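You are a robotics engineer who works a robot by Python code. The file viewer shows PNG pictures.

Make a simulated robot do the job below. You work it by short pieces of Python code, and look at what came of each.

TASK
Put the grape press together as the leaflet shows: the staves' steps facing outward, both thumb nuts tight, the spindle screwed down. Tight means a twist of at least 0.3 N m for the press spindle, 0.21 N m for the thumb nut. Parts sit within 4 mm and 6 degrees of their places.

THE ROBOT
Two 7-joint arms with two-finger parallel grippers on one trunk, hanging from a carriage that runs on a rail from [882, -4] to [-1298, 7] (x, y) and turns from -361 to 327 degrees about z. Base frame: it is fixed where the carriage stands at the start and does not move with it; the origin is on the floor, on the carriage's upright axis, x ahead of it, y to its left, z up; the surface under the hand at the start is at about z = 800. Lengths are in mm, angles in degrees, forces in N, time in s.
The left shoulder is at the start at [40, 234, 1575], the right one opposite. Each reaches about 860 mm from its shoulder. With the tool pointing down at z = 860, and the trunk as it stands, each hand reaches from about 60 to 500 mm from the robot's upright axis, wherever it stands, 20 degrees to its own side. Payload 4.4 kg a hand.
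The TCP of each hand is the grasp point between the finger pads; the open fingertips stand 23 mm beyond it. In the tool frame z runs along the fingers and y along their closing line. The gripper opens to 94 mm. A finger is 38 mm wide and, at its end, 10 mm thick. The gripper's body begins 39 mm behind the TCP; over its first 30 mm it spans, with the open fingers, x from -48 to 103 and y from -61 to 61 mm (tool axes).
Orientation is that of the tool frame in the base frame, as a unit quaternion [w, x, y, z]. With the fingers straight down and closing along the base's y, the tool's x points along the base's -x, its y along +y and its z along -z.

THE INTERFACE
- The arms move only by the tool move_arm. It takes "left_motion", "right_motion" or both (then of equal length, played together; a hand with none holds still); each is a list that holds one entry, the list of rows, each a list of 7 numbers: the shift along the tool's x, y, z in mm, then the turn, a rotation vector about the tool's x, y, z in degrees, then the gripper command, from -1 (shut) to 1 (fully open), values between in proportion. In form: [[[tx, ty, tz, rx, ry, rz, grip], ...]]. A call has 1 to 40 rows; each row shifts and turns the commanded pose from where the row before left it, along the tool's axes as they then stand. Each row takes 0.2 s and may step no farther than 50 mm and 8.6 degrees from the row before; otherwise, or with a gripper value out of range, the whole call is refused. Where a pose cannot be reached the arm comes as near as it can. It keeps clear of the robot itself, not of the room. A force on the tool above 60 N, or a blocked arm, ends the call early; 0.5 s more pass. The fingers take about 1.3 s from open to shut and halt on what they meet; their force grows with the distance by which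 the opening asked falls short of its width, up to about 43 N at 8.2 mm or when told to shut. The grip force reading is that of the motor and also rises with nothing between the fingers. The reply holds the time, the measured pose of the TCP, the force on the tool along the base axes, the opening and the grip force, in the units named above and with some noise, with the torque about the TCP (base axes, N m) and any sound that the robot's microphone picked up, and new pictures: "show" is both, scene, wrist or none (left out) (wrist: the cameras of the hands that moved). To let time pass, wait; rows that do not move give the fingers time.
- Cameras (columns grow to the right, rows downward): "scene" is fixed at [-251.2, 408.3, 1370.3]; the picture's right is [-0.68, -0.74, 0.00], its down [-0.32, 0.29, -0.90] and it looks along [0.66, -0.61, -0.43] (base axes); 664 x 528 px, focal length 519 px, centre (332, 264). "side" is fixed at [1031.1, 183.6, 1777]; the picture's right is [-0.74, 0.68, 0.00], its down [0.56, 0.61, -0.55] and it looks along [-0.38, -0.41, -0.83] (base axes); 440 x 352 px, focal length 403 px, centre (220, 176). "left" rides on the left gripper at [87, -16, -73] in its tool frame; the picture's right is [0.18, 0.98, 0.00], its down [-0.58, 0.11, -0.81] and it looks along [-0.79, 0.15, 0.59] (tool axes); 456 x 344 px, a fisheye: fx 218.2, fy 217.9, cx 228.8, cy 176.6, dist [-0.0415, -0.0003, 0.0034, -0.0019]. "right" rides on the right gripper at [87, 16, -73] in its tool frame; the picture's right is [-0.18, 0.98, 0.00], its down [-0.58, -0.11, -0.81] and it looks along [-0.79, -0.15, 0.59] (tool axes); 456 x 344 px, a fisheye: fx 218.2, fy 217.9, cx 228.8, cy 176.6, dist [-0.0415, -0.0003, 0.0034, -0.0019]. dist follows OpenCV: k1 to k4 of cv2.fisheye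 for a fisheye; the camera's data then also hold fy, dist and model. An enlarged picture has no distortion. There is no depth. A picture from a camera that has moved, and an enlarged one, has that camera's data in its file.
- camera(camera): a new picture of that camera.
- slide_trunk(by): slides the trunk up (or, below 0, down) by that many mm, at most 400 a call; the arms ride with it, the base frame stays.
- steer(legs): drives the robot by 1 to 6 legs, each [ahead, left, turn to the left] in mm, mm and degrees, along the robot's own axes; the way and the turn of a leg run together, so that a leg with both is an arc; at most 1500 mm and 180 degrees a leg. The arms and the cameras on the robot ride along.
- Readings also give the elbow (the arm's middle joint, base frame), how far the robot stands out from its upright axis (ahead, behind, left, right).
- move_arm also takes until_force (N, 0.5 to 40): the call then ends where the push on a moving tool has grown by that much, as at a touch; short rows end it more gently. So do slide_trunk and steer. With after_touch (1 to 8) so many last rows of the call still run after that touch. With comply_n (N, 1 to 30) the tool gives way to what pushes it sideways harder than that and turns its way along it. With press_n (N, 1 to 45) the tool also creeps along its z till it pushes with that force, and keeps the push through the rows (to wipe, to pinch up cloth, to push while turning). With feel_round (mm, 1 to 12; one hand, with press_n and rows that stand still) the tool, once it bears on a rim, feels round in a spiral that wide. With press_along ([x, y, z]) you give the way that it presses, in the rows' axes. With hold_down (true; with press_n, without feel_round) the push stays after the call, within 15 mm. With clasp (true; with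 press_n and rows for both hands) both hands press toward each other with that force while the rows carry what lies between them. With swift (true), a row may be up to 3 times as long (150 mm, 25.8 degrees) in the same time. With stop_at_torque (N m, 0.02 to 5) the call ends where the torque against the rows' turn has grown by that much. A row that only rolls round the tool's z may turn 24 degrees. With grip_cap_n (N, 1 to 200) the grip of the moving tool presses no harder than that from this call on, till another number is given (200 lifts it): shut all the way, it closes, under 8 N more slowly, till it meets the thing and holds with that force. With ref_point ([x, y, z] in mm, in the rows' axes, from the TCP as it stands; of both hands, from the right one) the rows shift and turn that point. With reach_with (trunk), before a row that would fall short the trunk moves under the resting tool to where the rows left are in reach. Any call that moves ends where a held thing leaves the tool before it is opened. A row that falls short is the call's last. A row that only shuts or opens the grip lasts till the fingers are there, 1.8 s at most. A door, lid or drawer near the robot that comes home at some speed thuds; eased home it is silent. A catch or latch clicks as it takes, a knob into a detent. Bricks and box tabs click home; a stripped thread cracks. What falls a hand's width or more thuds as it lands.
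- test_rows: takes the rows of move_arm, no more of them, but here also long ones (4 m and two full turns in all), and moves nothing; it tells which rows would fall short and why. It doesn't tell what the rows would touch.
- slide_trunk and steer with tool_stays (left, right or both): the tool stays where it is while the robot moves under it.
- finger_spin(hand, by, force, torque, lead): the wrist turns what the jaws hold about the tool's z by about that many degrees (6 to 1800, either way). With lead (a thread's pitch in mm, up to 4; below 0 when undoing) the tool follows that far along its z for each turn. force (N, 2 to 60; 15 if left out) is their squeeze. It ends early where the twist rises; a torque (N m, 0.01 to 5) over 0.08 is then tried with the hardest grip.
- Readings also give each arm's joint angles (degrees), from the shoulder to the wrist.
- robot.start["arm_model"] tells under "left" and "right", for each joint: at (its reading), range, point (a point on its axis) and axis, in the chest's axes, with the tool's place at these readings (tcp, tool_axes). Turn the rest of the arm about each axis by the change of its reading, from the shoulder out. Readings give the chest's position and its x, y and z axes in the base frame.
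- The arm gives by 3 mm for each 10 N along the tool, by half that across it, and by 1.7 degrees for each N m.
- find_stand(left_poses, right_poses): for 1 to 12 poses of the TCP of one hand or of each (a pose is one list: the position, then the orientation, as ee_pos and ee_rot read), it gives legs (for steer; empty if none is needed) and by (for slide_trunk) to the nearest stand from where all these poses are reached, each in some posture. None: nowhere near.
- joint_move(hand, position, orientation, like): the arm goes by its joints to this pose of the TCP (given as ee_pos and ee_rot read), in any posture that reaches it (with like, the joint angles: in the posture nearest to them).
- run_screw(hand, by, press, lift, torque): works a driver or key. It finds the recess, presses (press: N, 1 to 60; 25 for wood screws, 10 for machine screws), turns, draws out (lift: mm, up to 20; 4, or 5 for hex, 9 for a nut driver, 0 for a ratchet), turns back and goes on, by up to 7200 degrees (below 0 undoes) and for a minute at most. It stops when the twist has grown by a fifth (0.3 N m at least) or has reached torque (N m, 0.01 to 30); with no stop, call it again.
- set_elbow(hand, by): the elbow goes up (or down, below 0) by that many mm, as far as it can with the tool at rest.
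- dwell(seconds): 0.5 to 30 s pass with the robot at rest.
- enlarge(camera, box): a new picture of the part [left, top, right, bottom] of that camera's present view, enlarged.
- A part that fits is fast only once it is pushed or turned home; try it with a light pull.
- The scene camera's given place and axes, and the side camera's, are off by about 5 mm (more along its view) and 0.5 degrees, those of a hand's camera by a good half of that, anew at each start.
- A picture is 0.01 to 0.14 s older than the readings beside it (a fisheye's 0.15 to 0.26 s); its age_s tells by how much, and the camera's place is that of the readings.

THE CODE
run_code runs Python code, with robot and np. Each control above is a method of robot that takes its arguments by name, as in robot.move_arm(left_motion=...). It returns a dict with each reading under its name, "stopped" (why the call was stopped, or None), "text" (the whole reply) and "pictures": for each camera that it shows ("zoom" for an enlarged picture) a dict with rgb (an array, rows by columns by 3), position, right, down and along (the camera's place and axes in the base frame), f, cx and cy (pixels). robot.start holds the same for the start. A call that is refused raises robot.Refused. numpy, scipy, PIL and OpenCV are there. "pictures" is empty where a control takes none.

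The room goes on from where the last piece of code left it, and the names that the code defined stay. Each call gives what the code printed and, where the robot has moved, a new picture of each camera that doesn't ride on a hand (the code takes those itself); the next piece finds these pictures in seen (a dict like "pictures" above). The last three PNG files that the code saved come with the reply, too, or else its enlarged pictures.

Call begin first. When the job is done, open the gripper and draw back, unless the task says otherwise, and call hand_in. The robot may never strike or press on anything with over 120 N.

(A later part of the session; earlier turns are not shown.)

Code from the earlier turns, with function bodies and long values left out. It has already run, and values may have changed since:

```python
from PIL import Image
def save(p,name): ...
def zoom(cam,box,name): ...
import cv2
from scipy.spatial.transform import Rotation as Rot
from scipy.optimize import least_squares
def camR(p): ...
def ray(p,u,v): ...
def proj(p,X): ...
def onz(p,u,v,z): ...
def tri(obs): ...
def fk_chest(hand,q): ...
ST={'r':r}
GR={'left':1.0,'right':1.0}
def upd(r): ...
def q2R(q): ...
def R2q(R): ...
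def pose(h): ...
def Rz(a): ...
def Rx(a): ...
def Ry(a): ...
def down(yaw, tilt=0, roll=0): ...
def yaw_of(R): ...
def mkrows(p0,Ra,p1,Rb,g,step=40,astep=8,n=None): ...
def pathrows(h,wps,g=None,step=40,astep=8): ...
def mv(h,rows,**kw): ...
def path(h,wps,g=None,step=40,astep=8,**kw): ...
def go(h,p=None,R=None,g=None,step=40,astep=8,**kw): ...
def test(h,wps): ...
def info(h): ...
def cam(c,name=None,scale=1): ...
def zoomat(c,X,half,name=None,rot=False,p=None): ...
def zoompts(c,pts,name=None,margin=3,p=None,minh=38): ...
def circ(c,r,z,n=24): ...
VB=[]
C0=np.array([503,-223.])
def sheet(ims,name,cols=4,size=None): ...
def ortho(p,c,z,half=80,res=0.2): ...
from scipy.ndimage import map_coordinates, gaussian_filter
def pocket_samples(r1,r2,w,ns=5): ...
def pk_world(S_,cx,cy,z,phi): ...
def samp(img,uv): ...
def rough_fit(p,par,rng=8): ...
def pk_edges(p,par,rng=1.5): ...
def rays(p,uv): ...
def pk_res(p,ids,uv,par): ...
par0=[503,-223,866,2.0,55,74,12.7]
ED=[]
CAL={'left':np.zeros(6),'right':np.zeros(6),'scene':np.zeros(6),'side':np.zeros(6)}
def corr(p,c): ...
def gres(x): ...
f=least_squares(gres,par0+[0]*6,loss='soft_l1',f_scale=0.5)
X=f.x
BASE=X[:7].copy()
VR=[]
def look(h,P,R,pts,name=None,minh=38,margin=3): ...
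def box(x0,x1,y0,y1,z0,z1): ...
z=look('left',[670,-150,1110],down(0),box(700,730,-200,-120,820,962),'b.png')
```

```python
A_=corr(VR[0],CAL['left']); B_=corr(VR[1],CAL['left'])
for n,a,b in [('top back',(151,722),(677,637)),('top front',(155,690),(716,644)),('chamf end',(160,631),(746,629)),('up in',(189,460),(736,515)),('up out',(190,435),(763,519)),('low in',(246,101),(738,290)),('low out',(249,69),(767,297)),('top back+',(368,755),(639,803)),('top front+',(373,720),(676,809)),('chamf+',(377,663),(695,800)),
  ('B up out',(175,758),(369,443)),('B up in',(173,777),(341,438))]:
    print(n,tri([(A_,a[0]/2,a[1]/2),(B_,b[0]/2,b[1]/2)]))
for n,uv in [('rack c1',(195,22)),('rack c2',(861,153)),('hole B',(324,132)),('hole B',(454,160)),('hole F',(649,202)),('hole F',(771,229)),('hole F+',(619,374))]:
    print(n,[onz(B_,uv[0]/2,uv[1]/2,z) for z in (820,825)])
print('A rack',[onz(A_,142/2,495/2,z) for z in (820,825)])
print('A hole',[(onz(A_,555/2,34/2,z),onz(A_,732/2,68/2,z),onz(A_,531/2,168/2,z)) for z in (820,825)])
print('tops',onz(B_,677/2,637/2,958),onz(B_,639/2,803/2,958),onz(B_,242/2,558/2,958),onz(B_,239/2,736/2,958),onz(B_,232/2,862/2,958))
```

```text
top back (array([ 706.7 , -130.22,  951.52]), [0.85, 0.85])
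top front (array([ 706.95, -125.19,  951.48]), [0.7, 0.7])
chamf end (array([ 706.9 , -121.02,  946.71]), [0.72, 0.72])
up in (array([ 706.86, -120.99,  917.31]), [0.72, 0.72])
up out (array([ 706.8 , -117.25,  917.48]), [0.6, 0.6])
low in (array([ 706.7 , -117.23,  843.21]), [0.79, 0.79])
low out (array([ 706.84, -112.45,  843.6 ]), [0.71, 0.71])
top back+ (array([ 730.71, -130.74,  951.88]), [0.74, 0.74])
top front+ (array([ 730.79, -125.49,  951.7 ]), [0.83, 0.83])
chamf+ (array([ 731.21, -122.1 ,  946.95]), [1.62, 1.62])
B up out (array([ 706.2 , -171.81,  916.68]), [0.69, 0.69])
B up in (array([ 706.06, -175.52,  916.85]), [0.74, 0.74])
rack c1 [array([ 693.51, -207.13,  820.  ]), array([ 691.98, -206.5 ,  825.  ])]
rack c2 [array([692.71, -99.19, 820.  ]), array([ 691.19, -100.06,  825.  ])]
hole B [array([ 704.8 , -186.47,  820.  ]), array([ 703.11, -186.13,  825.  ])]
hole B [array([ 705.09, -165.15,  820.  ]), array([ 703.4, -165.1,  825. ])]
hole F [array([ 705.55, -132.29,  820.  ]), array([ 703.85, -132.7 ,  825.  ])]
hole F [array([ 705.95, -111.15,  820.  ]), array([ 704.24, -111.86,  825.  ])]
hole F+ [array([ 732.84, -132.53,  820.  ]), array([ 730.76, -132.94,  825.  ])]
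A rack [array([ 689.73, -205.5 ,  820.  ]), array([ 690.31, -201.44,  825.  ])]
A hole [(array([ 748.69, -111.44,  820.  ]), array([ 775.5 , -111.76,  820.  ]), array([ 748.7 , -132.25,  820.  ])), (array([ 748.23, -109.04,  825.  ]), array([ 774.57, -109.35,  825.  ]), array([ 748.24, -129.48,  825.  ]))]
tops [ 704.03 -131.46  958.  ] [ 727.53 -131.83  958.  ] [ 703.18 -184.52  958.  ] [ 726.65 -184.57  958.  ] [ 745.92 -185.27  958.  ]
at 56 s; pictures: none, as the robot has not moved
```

```python
def gcmd(mm): return float(np.clip(mm/47.0-1,-1,1))
def grip(h,mm=None,g=None,n=1,**kw):
    if g is None: g=gcmd(mm)
    return mv(h,[[0,0,0,0,0,0,g]]*n,**kw)
NOM={'left':(np.array([87,-16,-73.]),np.array([[0.18,0.98,0],[-0.58,0.11,-0.81],[-0.79,0.15,0.59]]).T)}
# exact nominal mount from the data
ms=[]
for p,(P,R),_ in VB:
    ms.append((R.T@(p['position']-P),R.T@camR(p)))
mt=np.mean([m[0] for m in ms],0); mR=Rot.from_matrix([m[1] for m in ms]).mean().as_matrix(); print(mt,np.round(mR,4).tolist(),np.std([m[0] for m in ms],0))
NOM['left']=(mt,mR)
def toolpose(p,h='left'):
    t,Rm=NOM[h]; U,_,Vt=np.linalg.svd(camR(p)); R=U@Vt@Rm.T; return np.array(p['position'])-R@t,R
def intool(p,h='left',cal=True):
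    q=dict(p); t,Rm=NOM[h]; q['position']=t; q['right'],q['down'],q['along']=Rm.T
    return corr(q,CAL[h]) if cal else q
def draw(p,polys,name=None,col=(0,255,0),scale=2,img=None,pts=None):
    if img is None: img=cv2.resize(p['rgb'],None,fx=scale,fy=scale,interpolation=cv2.INTER_CUBIC)
    img=np.ascontiguousarray(img)
    for poly in polys:
        uv=proj(p,poly)*scale-0.5
        if np.abs(uv).max()>1e5: continue
        cv2.polylines(img,[np.round(uv*16).astype(np.int32)],True,col,1,cv2.LINE_AA,4)
    if name: Image.fromarray(img).save(name)
    return img
grip('left',30,n=3); info('left')
P,R=pose('left'); op=ST['r']['left_opening']/2
pads=[np.array([[19,s*op,23],[-19,s*op,23],[-19,s*op,-20],[19,s*op,-20]]) for s in(1,-1)]
z=zoompts('left',np.vstack(pads)@R.T+P,margin=10)
img=draw(intool(z),pads); draw(intool(z,cal=False),pads,'a.png',(255,0,0),img=img);
```

```text
[ 87.14 -16.57 -73.77] [[0.1847, -0.5817, -0.7922], [0.9828, 0.1091, 0.149], [-0.0003, -0.8061, 0.5918]] [2.16 1.14 0.75]
left p [ 669.6 -150.2 1110. ] yaw -0.2 z [0.002, -0.0, -1.0] F [0.4, 0.5, -0.3] T [-0.01, 0.02, 0.04] open 29.6 gf 0.0 
   q [21.4, 28.5, -67.7, 116.5, 30.6, -97.1, 115.8] elb [795.7, 149.3, 1258.8] rob [399.7, -3.8, -44.5] chest 1573.9 t 57.5
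at 58 s; pictures: scene, side, a.png
```

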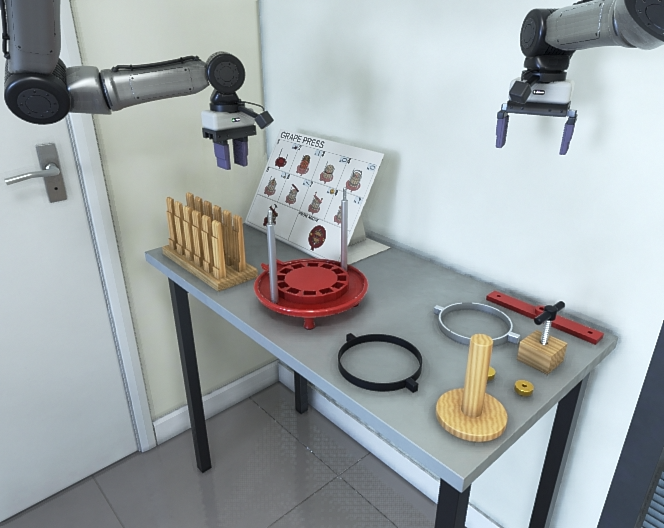

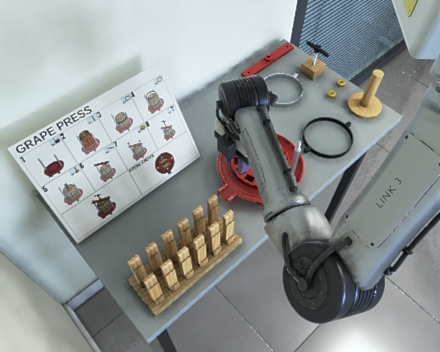

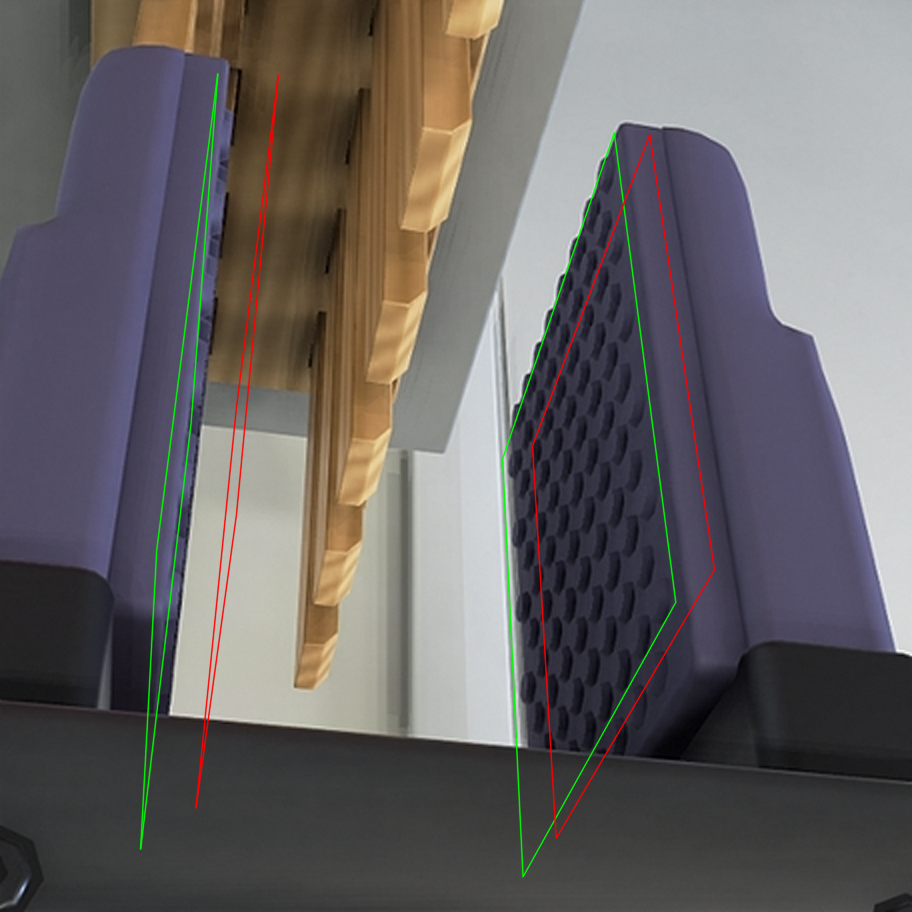

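```python
for m,(p,(P,R),_) in zip(ms,VB): print(m[0],np.degrees(Rot.from_matrix(mR.T@m[1]).as_rotvec()),p['age_s'],P,p['position'])
for i in range(4):
    r=upd(robot.dwell(seconds=0.5)); p=cam('left'); P,R=pose('left'); print(R.T@(p['position']-P),P,p['position'])
```

```text
[ 87.8  -16.62 -73.71] [ 0.01  0.03 -0.02] 0.184 [ 502.2 -170.8 1104.7] [ 485.4  -83.2 1178.6]
[ 87.07 -18.44 -73.23] [ 0.01 -0.03  0.06] 0.156 [ 463.4 -180.5 1102.1] [ 389.  -131.6 1175.3]
[ 91.3  -18.   -73.63] [0.02 0.19 0.04] 0.162 [ 450.2 -223.9 1104.8] [ 358.5 -241.2 1178.1]
[ 88.37 -16.28 -73.75] [-0.05 -0.03  0.03] 0.166 [ 463.7 -262.1 1104.3] [ 413.4 -336.7 1177.9]
[ 89.1  -16.75 -72.83] [-0.06  0.02 -0.16] 0.175 [ 402.3 -221.4 1131. ] [ 313.2 -238.3 1203.8]
[ 87.08 -17.7  -75.16] [-0.05  0.    0.01] 0.185 [ 502.5 -225.  1104.1] [ 484.8 -160.  1199. ]
[ 84.02 -16.53 -73.25] [ 0.12 -0.09 -0.06] 0.157 [ 543.5 -183.4 1105.6] [ 591.  -112.2 1178.9]
[ 87.15 -16.35 -74.49] [-0.04  0.05 -0.01] 0.163 [ 556.  -225.  1104.4] [ 643.  -208.8 1179.1]
[ 86.59 -14.53 -74.7 ] [ 0.1  -0.08  0.1 ] 0.169 [ 542.1 -259.9 1105. ] [ 614.1 -310.6 1179.4]
[ 87.2  -16.19 -72.65] [-0.1  -0.05 -0.02] 0.175 [ 504.2 -277.8 1105.8] [ 520.6 -365.  1178.4]
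[ 82.89 -14.84 -74.03] [ 0.04 -0.01  0.02] 0.184 [ 605.5 -222.5 1127.7] [ 688.6 -207.7 1201.5]
[ 88.59 -16.65 -74.48] [ 669.6 -150.2 1110. ] [ 580.8 -166.5 1184.3]
[ 88.59 -16.65 -74.48] [ 669.6 -150.2 1110. ] [ 580.8 -166.5 1184.3]
[ 88.59 -16.65 -74.48] [ 669.6 -150.2 1110. ] [ 580.8 -166.5 1184.3]
[ 88.59 -16.65 -74.48] [ 669.6 -150.2 1110. ] [ 580.8 -166.5 1184.3]
at 60 s; pictures: scene, side
```

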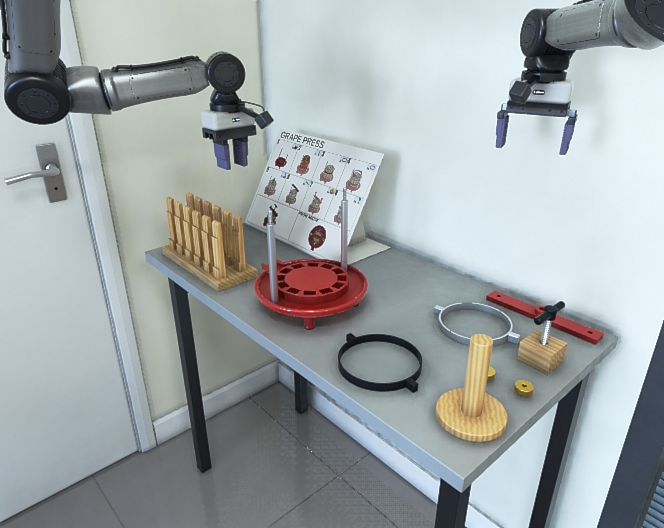

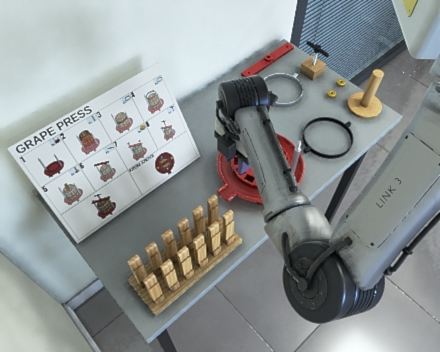

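```python
def fit_ring(z,h='left',par=None,rough=True,free_z=False,verbose=False):
    pc=corr(z,CAL[h]); par=list(BASE if par is None else par)
    if rough:
        s,dx,dy=rough_fit(pc,par,5); par[0]+=dx; par[1]+=dy
    for it in range(3):
        ids,uv=pk_edges(pc,par,1.5 if it<2 else 0.8)
        if free_z:
            f=least_squares(lambda x: pk_res(pc,ids,uv,[*x,*par[4:]]),par[:4],loss='soft_l1',f_scale=0.2); par[:4]=f.x
        else:
            f=least_squares(lambda x: pk_res(pc,ids,uv,[x[0],x[1],par[2],x[2],*par[4:]]),[par[0],par[1],par[3]],loss='soft_l1',f_scale=0.2); par[0],par[1],par[3]=f.x
    if verbose: print('ring',np.array(par[:4]),len(ids),np.round(np.median(abs(f.fun)),3))
    return np.array(par)
NOM['left']=(np.array([87,-16.3,-73.5]),mR)
go('left',[450,-221,1110],down(0))
cum=np.zeros(3)
for d in [(0,0,0),(1,0,0),(1,0,0),(1,0,0),(-1,0,0),(-2,0,0),(0,1,0),(0,1,0),(0,-2,0),(0,0,10),(0,0,-10),(20,0,0),(-20,0,0),(0,0,0),(0,0,0)]:
    mv('left',[list(down(0).T@np.array(d,float))+[0,0,0,GR['left']]]); upd(robot.dwell(seconds=0.5)); cum+=d
    z=zoompts('left',circ(C0,72,864)); par=fit_ring(z,free_z=True,rough=False); Pc,Rc=toolpose(z)
    true=Pc-(par[:3]-BASE[:3])
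    print(cum,'read',pose('left')[0]-cum,'camP',Pc-cum,'vis',true-cum,np.round(Rc[:2,2]*57.3,2),ST['r']['left_elbow'])
```

```text
[0. 0. 0.] read [ 451.5 -221.3 1109.2] camP [ 449.78 -221.95 1109.57] vis [ 449.5  -223.38 1109.6 ] [0.09 0.14] [645.7, 32.0, 1217.7]
[1. 0. 0.] read [ 451.2 -221.8 1108.9] camP [ 450.85 -223.63 1108.77] vis [ 449.47 -222.95 1108.72] [0.23 0.08] [649.7, 34.1, 1219.7]
[2. 0. 0.] read [ 450.1 -221.8 1109. ] camP [ 449.74 -223.64 1108.86] vis [ 448.4  -223.02 1108.53] [0.23 0.08] [649.7, 34.1, 1219.7]
[3. 0. 0.] read [ 451.4 -222.7 1108.9] camP [ 448.55 -222.76 1109.38] vis [ 449.11 -222.92 1108.41] [0.17 0.05] [648.2, 32.3, 1215.0]
[2. 0. 0.] read [ 450.8 -222.2 1108.6] camP [ 449.28 -222.49 1107.99] vis [ 448.8  -222.76 1108.51] [ 0.13 -0.03] [651.4, 32.7, 1217.5]
[0. 0. 0.] read [ 450.8 -222.8 1108.7] camP [ 450.   -223.56 1108.44] vis [ 448.67 -223.07 1108.25] [0.21 0.04] [649.4, 31.5, 1219.4]
[0. 1. 0.] read [ 450.9 -223.8 1108.7] camP [ 450.   -224.56 1108.43] vis [ 448.71 -224.09 1108.28] [0.21 0.04] [649.4, 31.5, 1219.4]
[0. 2. 0.] read [ 450.7 -222.4 1107.8] camP [ 449.44 -223.57 1108.26] vis [ 448.83 -223.67 1108.79] [0.16 0.08] [651.3, 32.7, 1219.1]
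[0. 0. 0.] read [ 449.3 -222.5 1107.8] camP [ 447.7  -223.65 1108.9 ] vis [ 447.64 -223.22 1108.64] [0.12 0.07] [646.7, 33.3, 1217.3]
[ 0.  0. 10.] read [ 449.2 -221.8 1107.1] camP [ 447.96 -223.11 1108.2 ] vis [ 447.64 -222.91 1107.59] [0.18 0.07] [647.7, 30.9, 1216.6]
[0. 0. 0.] read [ 450.2 -224.  1109.5] camP [ 449.71 -224.47 1109.1 ] vis [ 448.46 -223.91 1108.53] [0.11 0.08] [649.0, 32.3, 1219.4]
[20.  0.  0.] read [ 450.6 -223.6 1109.4] camP [ 448.33 -224.94 1108.38] vis [ 447.32 -224.89 1109.02] [0.23 0.1 ] [660.1, 38.4, 1218.2]
[0. 0. 0.] read [ 449.3 -223.3 1109.7] camP [ 447.88 -224.03 1109.22] vis [ 447.64 -224.04 1108.39] [0.2  0.07] [646.7, 31.5, 1220.8]
[0. 0. 0.] read [ 449.4 -223.2 1109.6] camP [ 447.98 -223.92 1109.13] vis [ 447.66 -223.99 1108.29] [0.2  0.08] [646.7, 31.5, 1220.8]
[0. 0. 0.] read [ 449.4 -223.2 1109.6] camP [ 447.98 -224.02 1109.23] vis [ 447.66 -224.03 1108.3 ] [0.2  0.08] [646.7, 31.5, 1220.8]
at 75 s; pictures: scene, side, 194_zoom.png, 198_zoom.png, 202_zoom.png
```

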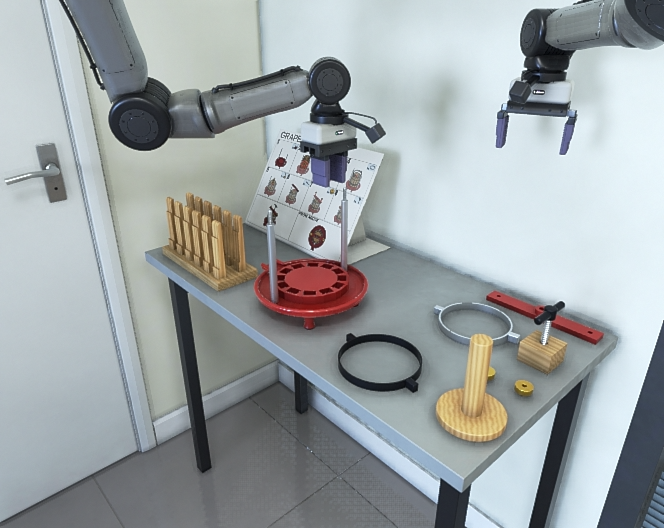

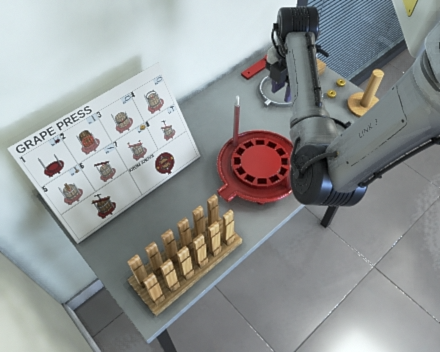

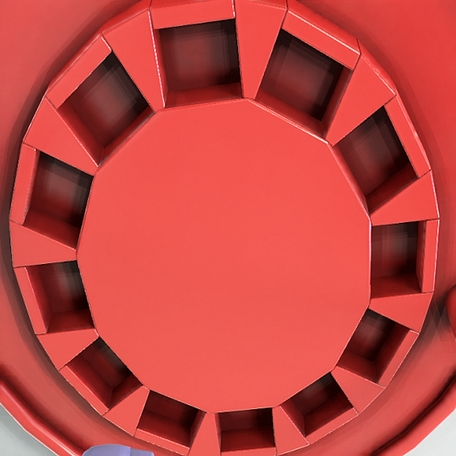

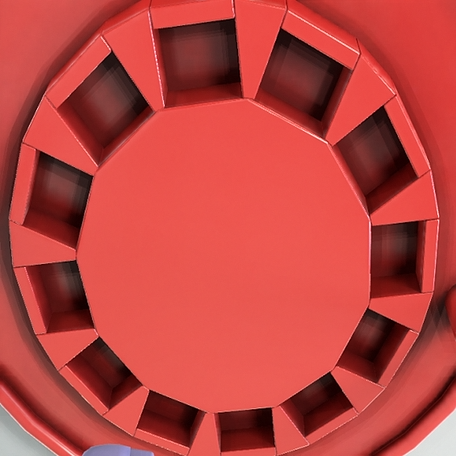

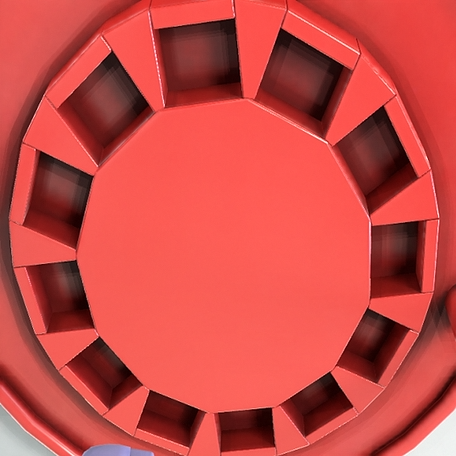

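```python
PROF=np.array([[0,0],[18,0],[18,39],[13,39],[13,113],[9.2,113],[9.2,142.3],[5,147],[0,147]],float) # (thickness from back, height)
def stave_polys(c,R=np.eye(3)):
    # c: bottom, middle of back face. local x width, y step normal, z up
    out=[np.array([[s*12,a,b] for a,b in PROF]) for s in(1,-1)]
    out+=[np.array([[12,a,b],[-12,a,b]]) for a,b in PROF]
    return [np.array(c)+o@R.T for o in out]
def rackpos(row,i):
    return np.array([718.8+45*i-0.6*row,-130.4-55*row-0.5*i,804.5])
go('left',[640,-170,1110],down(0))
zs=[]
for k,x in enumerate([690,780,870]):
    ii=[2*k,2*k+1]
    pts=np.array([rackpos(r_,i)+[dx,5,147] for r_ in(0,1) for i in ii for dx in(-14,14)])
    z=look('left',[x-10,-170,1050],down(0),pts,margin=8); zs.append(z)
    polys=[pl for r_ in(0,1) for i in range(6) for pl in stave_polys(rackpos(r_,i),Rz(-0.6))[-4:]]
    draw(corr(z,CAL['left']),polys,'abc'[k]+'.png')
info('left')
```

```text
left p [ 861.6 -168.6 1049.1] yaw -0.0 z [0.0, 0.0, -1.0] F [-0.3, 0.4, 0.3] T [0.04, -0.02, -0.01] open 29.6 gf 0.1 
   q [30.0, 34.0, -61.7, 88.6, 43.2, -78.0, 91.8] elb [852.0, 146.0, 1302.6] rob [399.7, -3.8, -44.5] chest 1574.1 t 81.4
at 81 s; pictures: scene, side, a.png, b.png, c.png
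```

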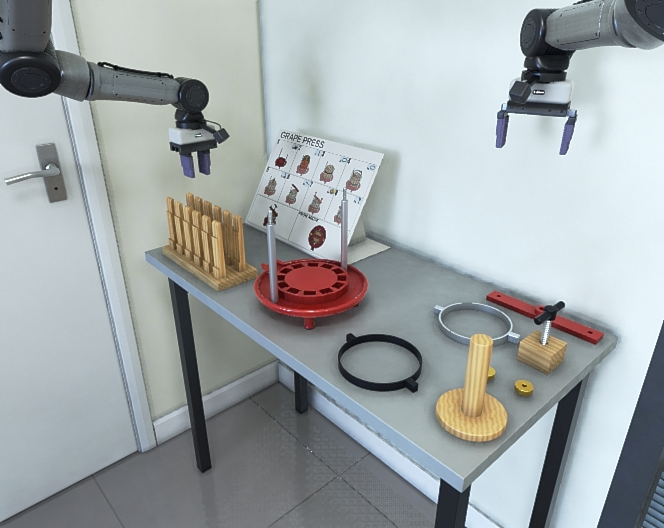

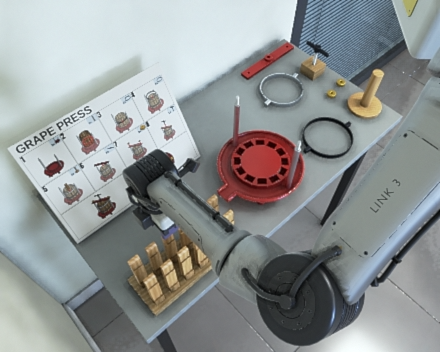

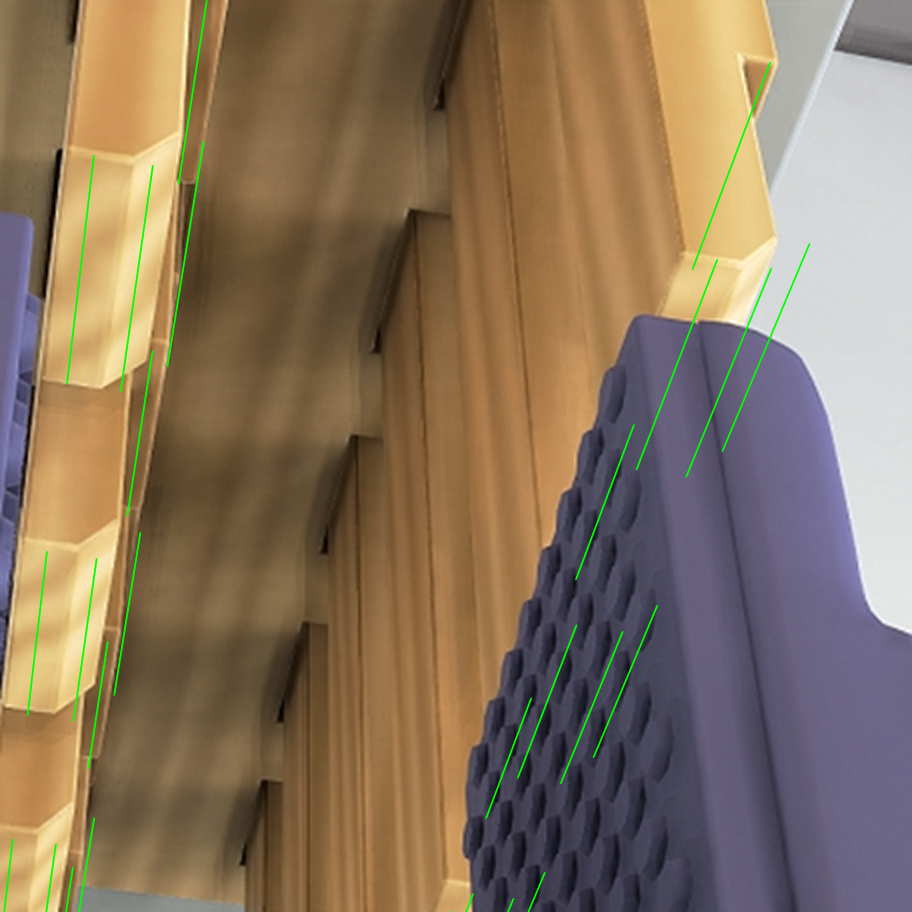

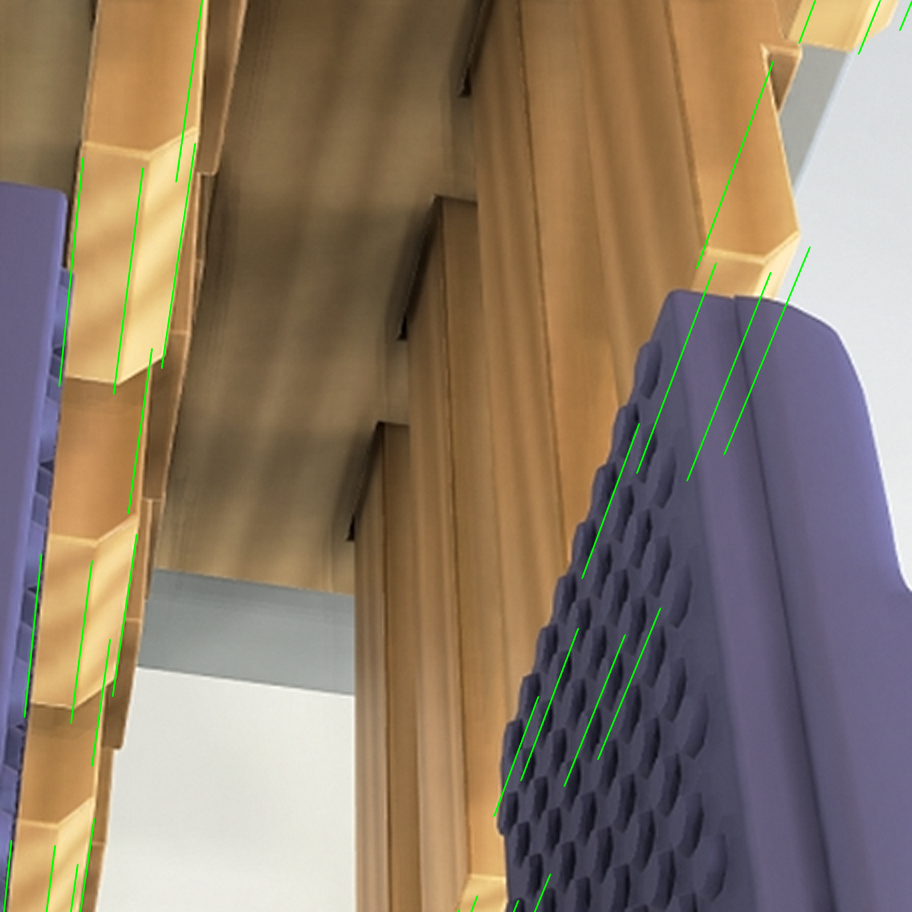

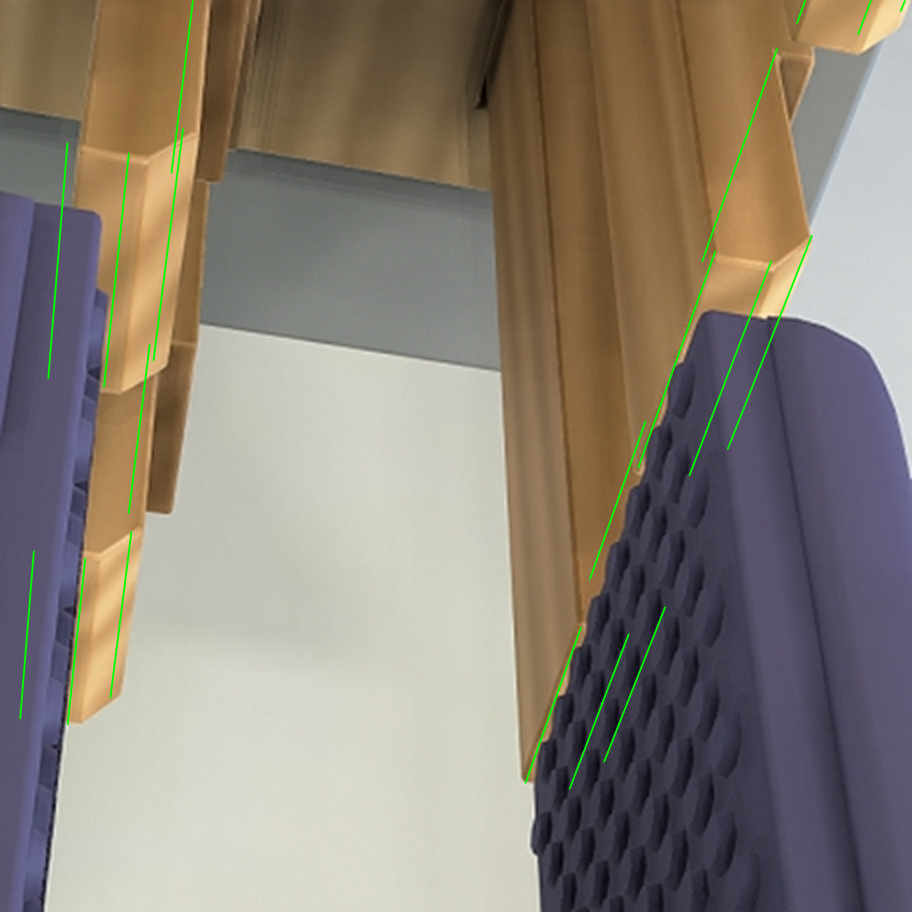

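```python
def rackpos(row,i):
    return np.array([718.3+45*i-0.3*row,-132-54*row-0.2*i,804.5])
SHIFT=5; DEPTH=15
def pickpose(row,i):
    c=rackpos(row,i); return c+[-SHIFT,4.6,147-DEPTH+23]
P=pickpose(0,0)
path('left',[(P+[0,0,70],down(0)),(P+[0,0,25],down(0))],g=gcmd(34)); upd(robot.dwell(seconds=0.5)); info('left')
def topview(row,i,name=None):
    c=rackpos(row,i); z=zoompts('left',np.array([c+[dx,dy,h] for dx in(-12,12) for dy in(-8,18) for h in(113,147)]),margin=5)
    if name: draw(corr(z,CAL['left']),stave_polys(c),name)
    return z
z=topview(0,0,'a.png')
```

```text
left p [ 709.9 -127.5  980.8] yaw -0.0 z [0.0, 0.0, -1.0] F [1.2, -0.2, -0.7] T [-0.03, 0.0, 0.01] open 33.4 gf 0.1 
   q [17.4, 29.6, -69.2, 95.4, 27.5, -75.2, 107.0] elb [784.5, 171.6, 1250.4] rob [399.7, -3.8, -44.5] chest 1574.2 t 83.6
at 84 s; pictures: scene, side, a.png
```

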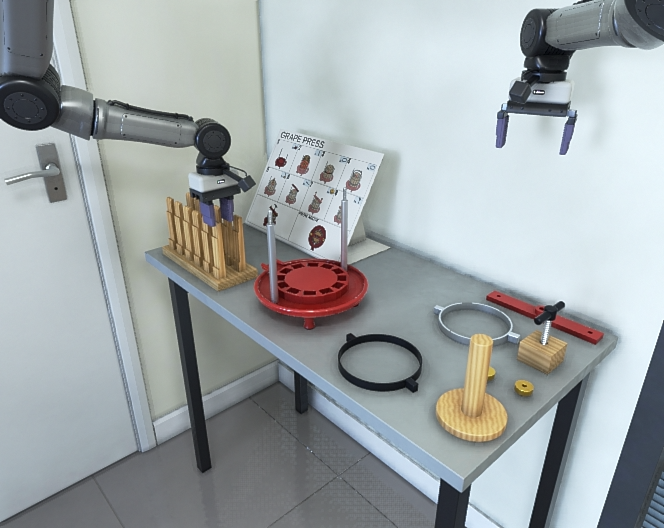

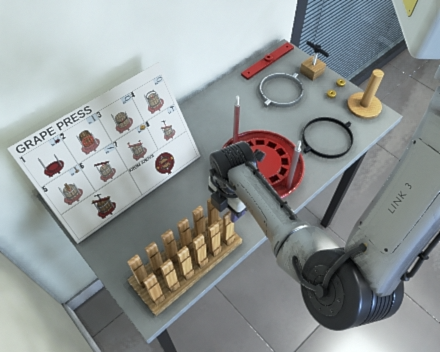

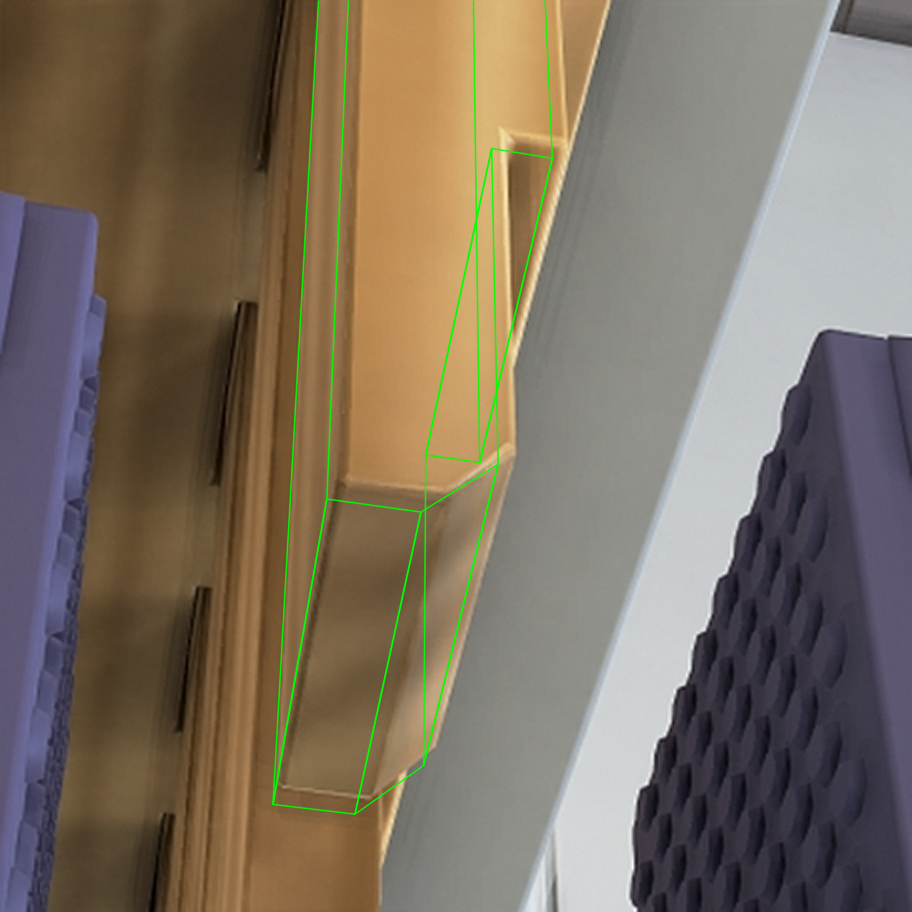

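```python
from scipy.optimize import minimize
def seg_samples(segs,step=1.0):
    P=[];T=[]
    for a,b in segs:
        a=np.array(a,float);b=np.array(b,float);L=np.linalg.norm(b-a);n=int(max(3,min(14,L/step)))
        for s in (np.arange(n)+.5)/n: P.append(a+(b-a)*(0.08+0.84*s)); T.append((b-a)/L)
    return np.array(P),np.array(T)
def gradimgs(p,sig):
    im=p['rgb'].astype(float)
    gx=np.stack([gaussian_filter(im[...,c],sig,order=(0,1)) for c in range(3)],2); gy=np.stack([gaussian_filter(im[...,c],sig,order=(1,0)) for c in range(3)],2)
    return gx*sig,gy*sig
def edge_score(p,G,P,T,cap=12):
    uv=proj(p,P); t=proj(p,P+0.1*T)-uv; t/=np.linalg.norm(t,axis=1)[:,None]
    H,W=p['rgb'].shape[:2]; ok=(uv[:,0]>1)&(uv[:,0]<W-1)&(uv[:,1]>1)&(uv[:,1]<H-1)
    if ok.sum()<5: return 0
    mx=(uv[ok,0]-.5).astype(np.float32)[None]; my=(uv[ok,1]-.5).astype(np.float32)[None]
    gx=cv2.remap(G[0],mx,my,cv2.INTER_LINEAR)[0]; gy=cv2.remap(G[1],mx,my,cv2.INTER_LINEAR)[0]
    gn=np.linalg.norm(-t[ok,1:2]*gx+t[ok,0:1]*gy,axis=1)
    return float(np.mean(cap*np.tanh(gn/cap)))
def fit_edges(p,segs,tf,grid,sigs=(3,1.5),cap=12,step=1.0):
    P,T=seg_samples(segs,step); best=None
    G=[g.astype(np.float32) for g in gradimgs(p,sigs[0])]
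    sc=[edge_score(p,G,*tf(x,P,T),cap) for x in grid]; x=np.array(grid[int(np.argmax(sc))],float)
    for s in sigs:
        G=[g.astype(np.float32) for g in gradimgs(p,s)]
        o=minimize(lambda x:-edge_score(p,G,*tf(x,P,T),cap),x,method='Nelder-Mead',options=dict(initial_simplex=np.vstack([x,x+0.3*np.eye(len(x))]),xatol=0.01,fatol=1e-3)); x=o.x
    return x,-o.fun
def grid2(r,s,r2=None): 
    r2=r if r2 is None else r2
    return [(a,b) for a in np.arange(-r,r+1e-6,s) for b in np.arange(-r2,r2+1e-6,s)]
def top_segs(c):
    x=-12
    S_=[((x,0,147),(x,5,147)),((x,5,147),(x,9.2,142.3)),((12,0,147),(12,5,147)),((12,5,147),(12,9.2,142.3)),((x,0,147),(12,0,147)),((x,9.2,142.3),(12,9.2,142.3)),((x,9.2,142.3),(x,9.2,113)),((x,0,147),(x,0,113)),((x,9.2,113),(x,13,113)),((x,13,113),(x,13,100))]
    return [(c+a,c+b) for a,b in S_]
def locate_top(row,i,name=None):
    c=rackpos(row,i); z=topview(row,i); zc=corr(z,CAL['left'])
    x,s=fit_edges(zc,top_segs(c),lambda x,P,T:(P+[x[0],x[1],0],T),grid2(5,0.4),step=0.5)
    c2=c+[x[0],x[1],0]; img=draw(zc,[np.array(s_) for s_ in top_segs(c2)],name,scale=1)
    print('top offset',x,'score %.1f'%s); return c2,toolpose(z),img
def rel(h,d,dR=None,g=None,R=None,step=40,astep=8,n=None,**kw):
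    if R is None: R=pose(h)[1]
    Rb=R if dR is None else dR@R
    rows=mkrows([0,0,0],R,d,Rb,GR[h] if g is None else g,step,astep,n)
    return mv(h,rows,**kw)
c2,(Pc,Rc),img=locate_top(0,0,'a.png')
d=c2+[-SHIFT,4.6,147-DEPTH+23]-Pc; print(d)
rel('left',d,step=10,until_force=6); info('left')
grip('left',g=-1); upd(robot.dwell(seconds=0.5)); info('left')
cam('left','b.png',2); zoom('scene',[180,170,280,290],'c.png');
```

```text
top offset [-1.49  0.68] score 10.2
[  4.7    2.05 -21.31]
left p [ 714.3 -124.7  958.8] yaw 0.1 z [0.0, 0.0, -1.0] F [-0.4, -0.4, -0.5] T [-0.03, -0.01, 0.04] open 33.4 gf 0.0 
   q [16.9, 28.7, -69.1, 90.9, 27.3, -71.8, 105.3] elb [778.4, 168.9, 1249.9] rob [399.7, -3.8, -44.5] chest 1574.2 t 84.8
left p [ 714.5 -124.7  958.8] yaw -0.0 z [0.0, 0.0, -1.0] F [-0.3, -0.2, 0.5] T [0.03, 0.02, 0.0] open 8.6 gf 43.4 
   q [16.9, 28.7, -69.1, 90.9, 27.3, -71.8, 105.3] elb [779.1, 169.4, 1249.8] rob [399.7, -3.8, -44.5] chest 1574.2 t 86.3
at 86 s; pictures: scene, side, a.png, b.png, c.png
```

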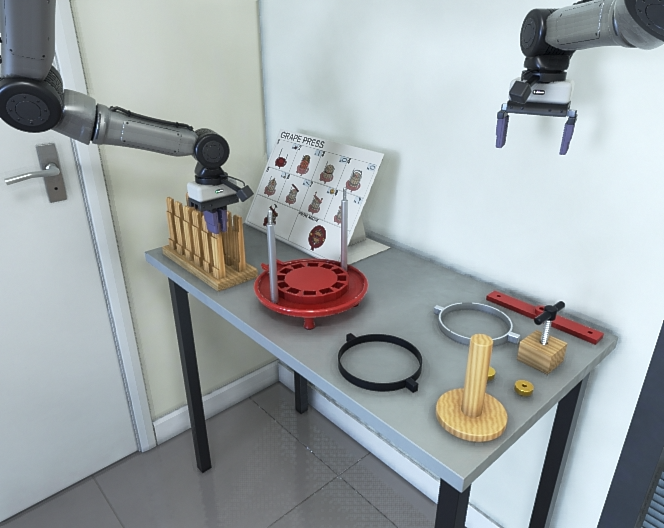

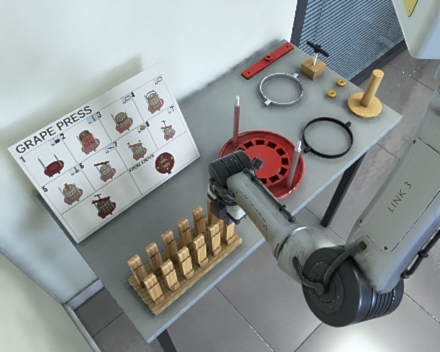

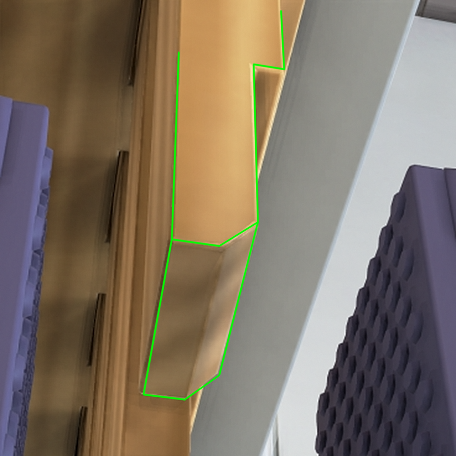

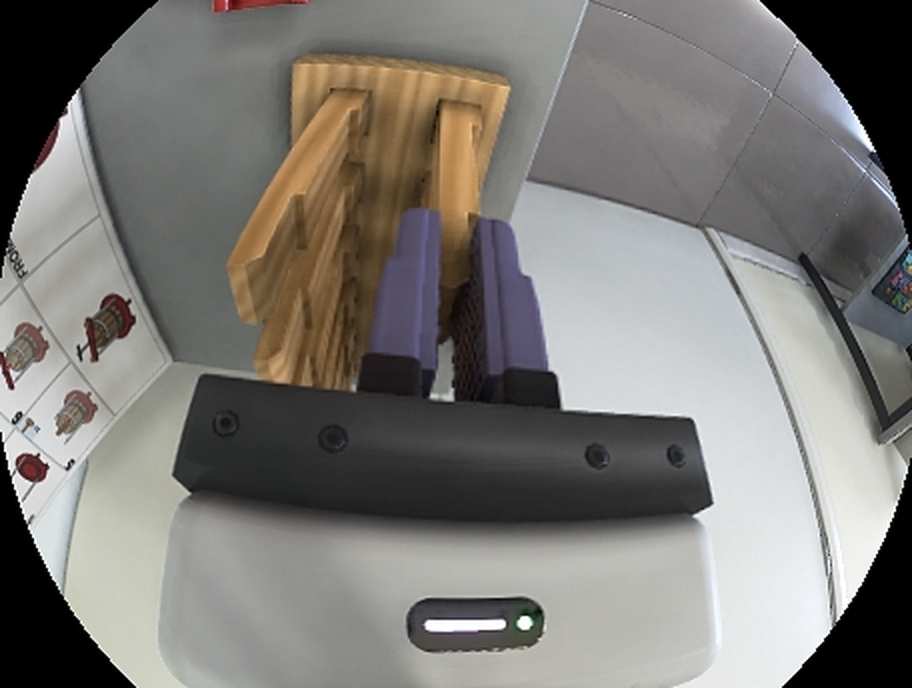

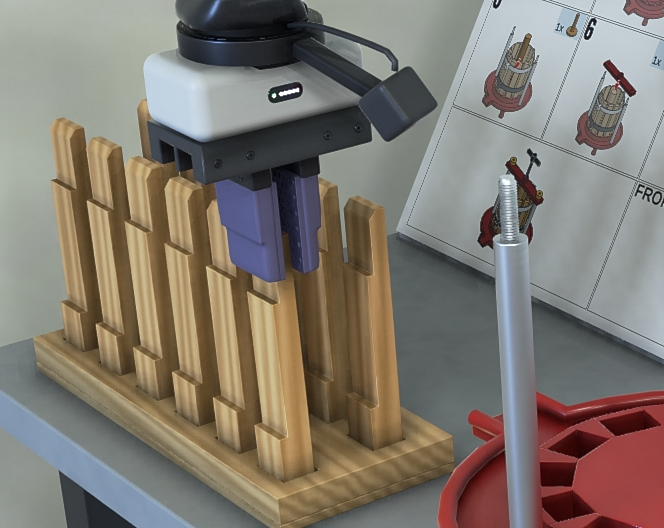

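```python
rel('left',[0,0,30],step=10,until_force=8); info('left')
rel('left',[0,0,140]); upd(robot.dwell(seconds=0.5)); info('left')
HB=np.array([-SHIFT,-4.6,147-DEPTH+23.])  # stave origin in tool
RS=np.diag([-1.,1,-1])
P,R=pose('left')
z=zoompts('left',np.vstack(stave_polys(HB,RS))[:,:]@R.T+P,margin=4)
draw(intool(z),stave_polys(HB,RS),'a.png')
zs_=zoomat('scene',P+[0,0,-70],70)
P,R=toolpose(z)
draw(zs_,[pl@R.T+P for pl in stave_polys(HB,RS)+pads],'b.png',scale=1);
```

```text
left p [ 716.1 -124.3  988.7] yaw 0.1 z [0.0, 0.0, -1.0] F [0.4, 0.3, -0.8] T [0.01, 0.03, 0.05] open 8.6 gf 43.2 
   q [17.2, 30.6, -68.1, 96.9, 28.0, -76.1, 106.4] elb [789.3, 176.3, 1254.8] rob [399.7, -3.8, -44.5] chest 1574.2 t 88.0
left p [ 713.2 -126.8 1133.7] yaw -0.0 z [0.0, 0.0, -1.0] F [0.0, -0.3, -0.5] T [0.02, -0.02, 0.01] open 8.6 gf 42.4 
   q [22.5, 35.6, -64.1, 121.1, 35.7, -96.7, 113.7] elb [826.2, 181.2, 1281.8] rob [399.7, -3.8, -44.5] chest 1574.0 t 89.8
at 90 s; pictures: scene, side, a.png, b.png
```

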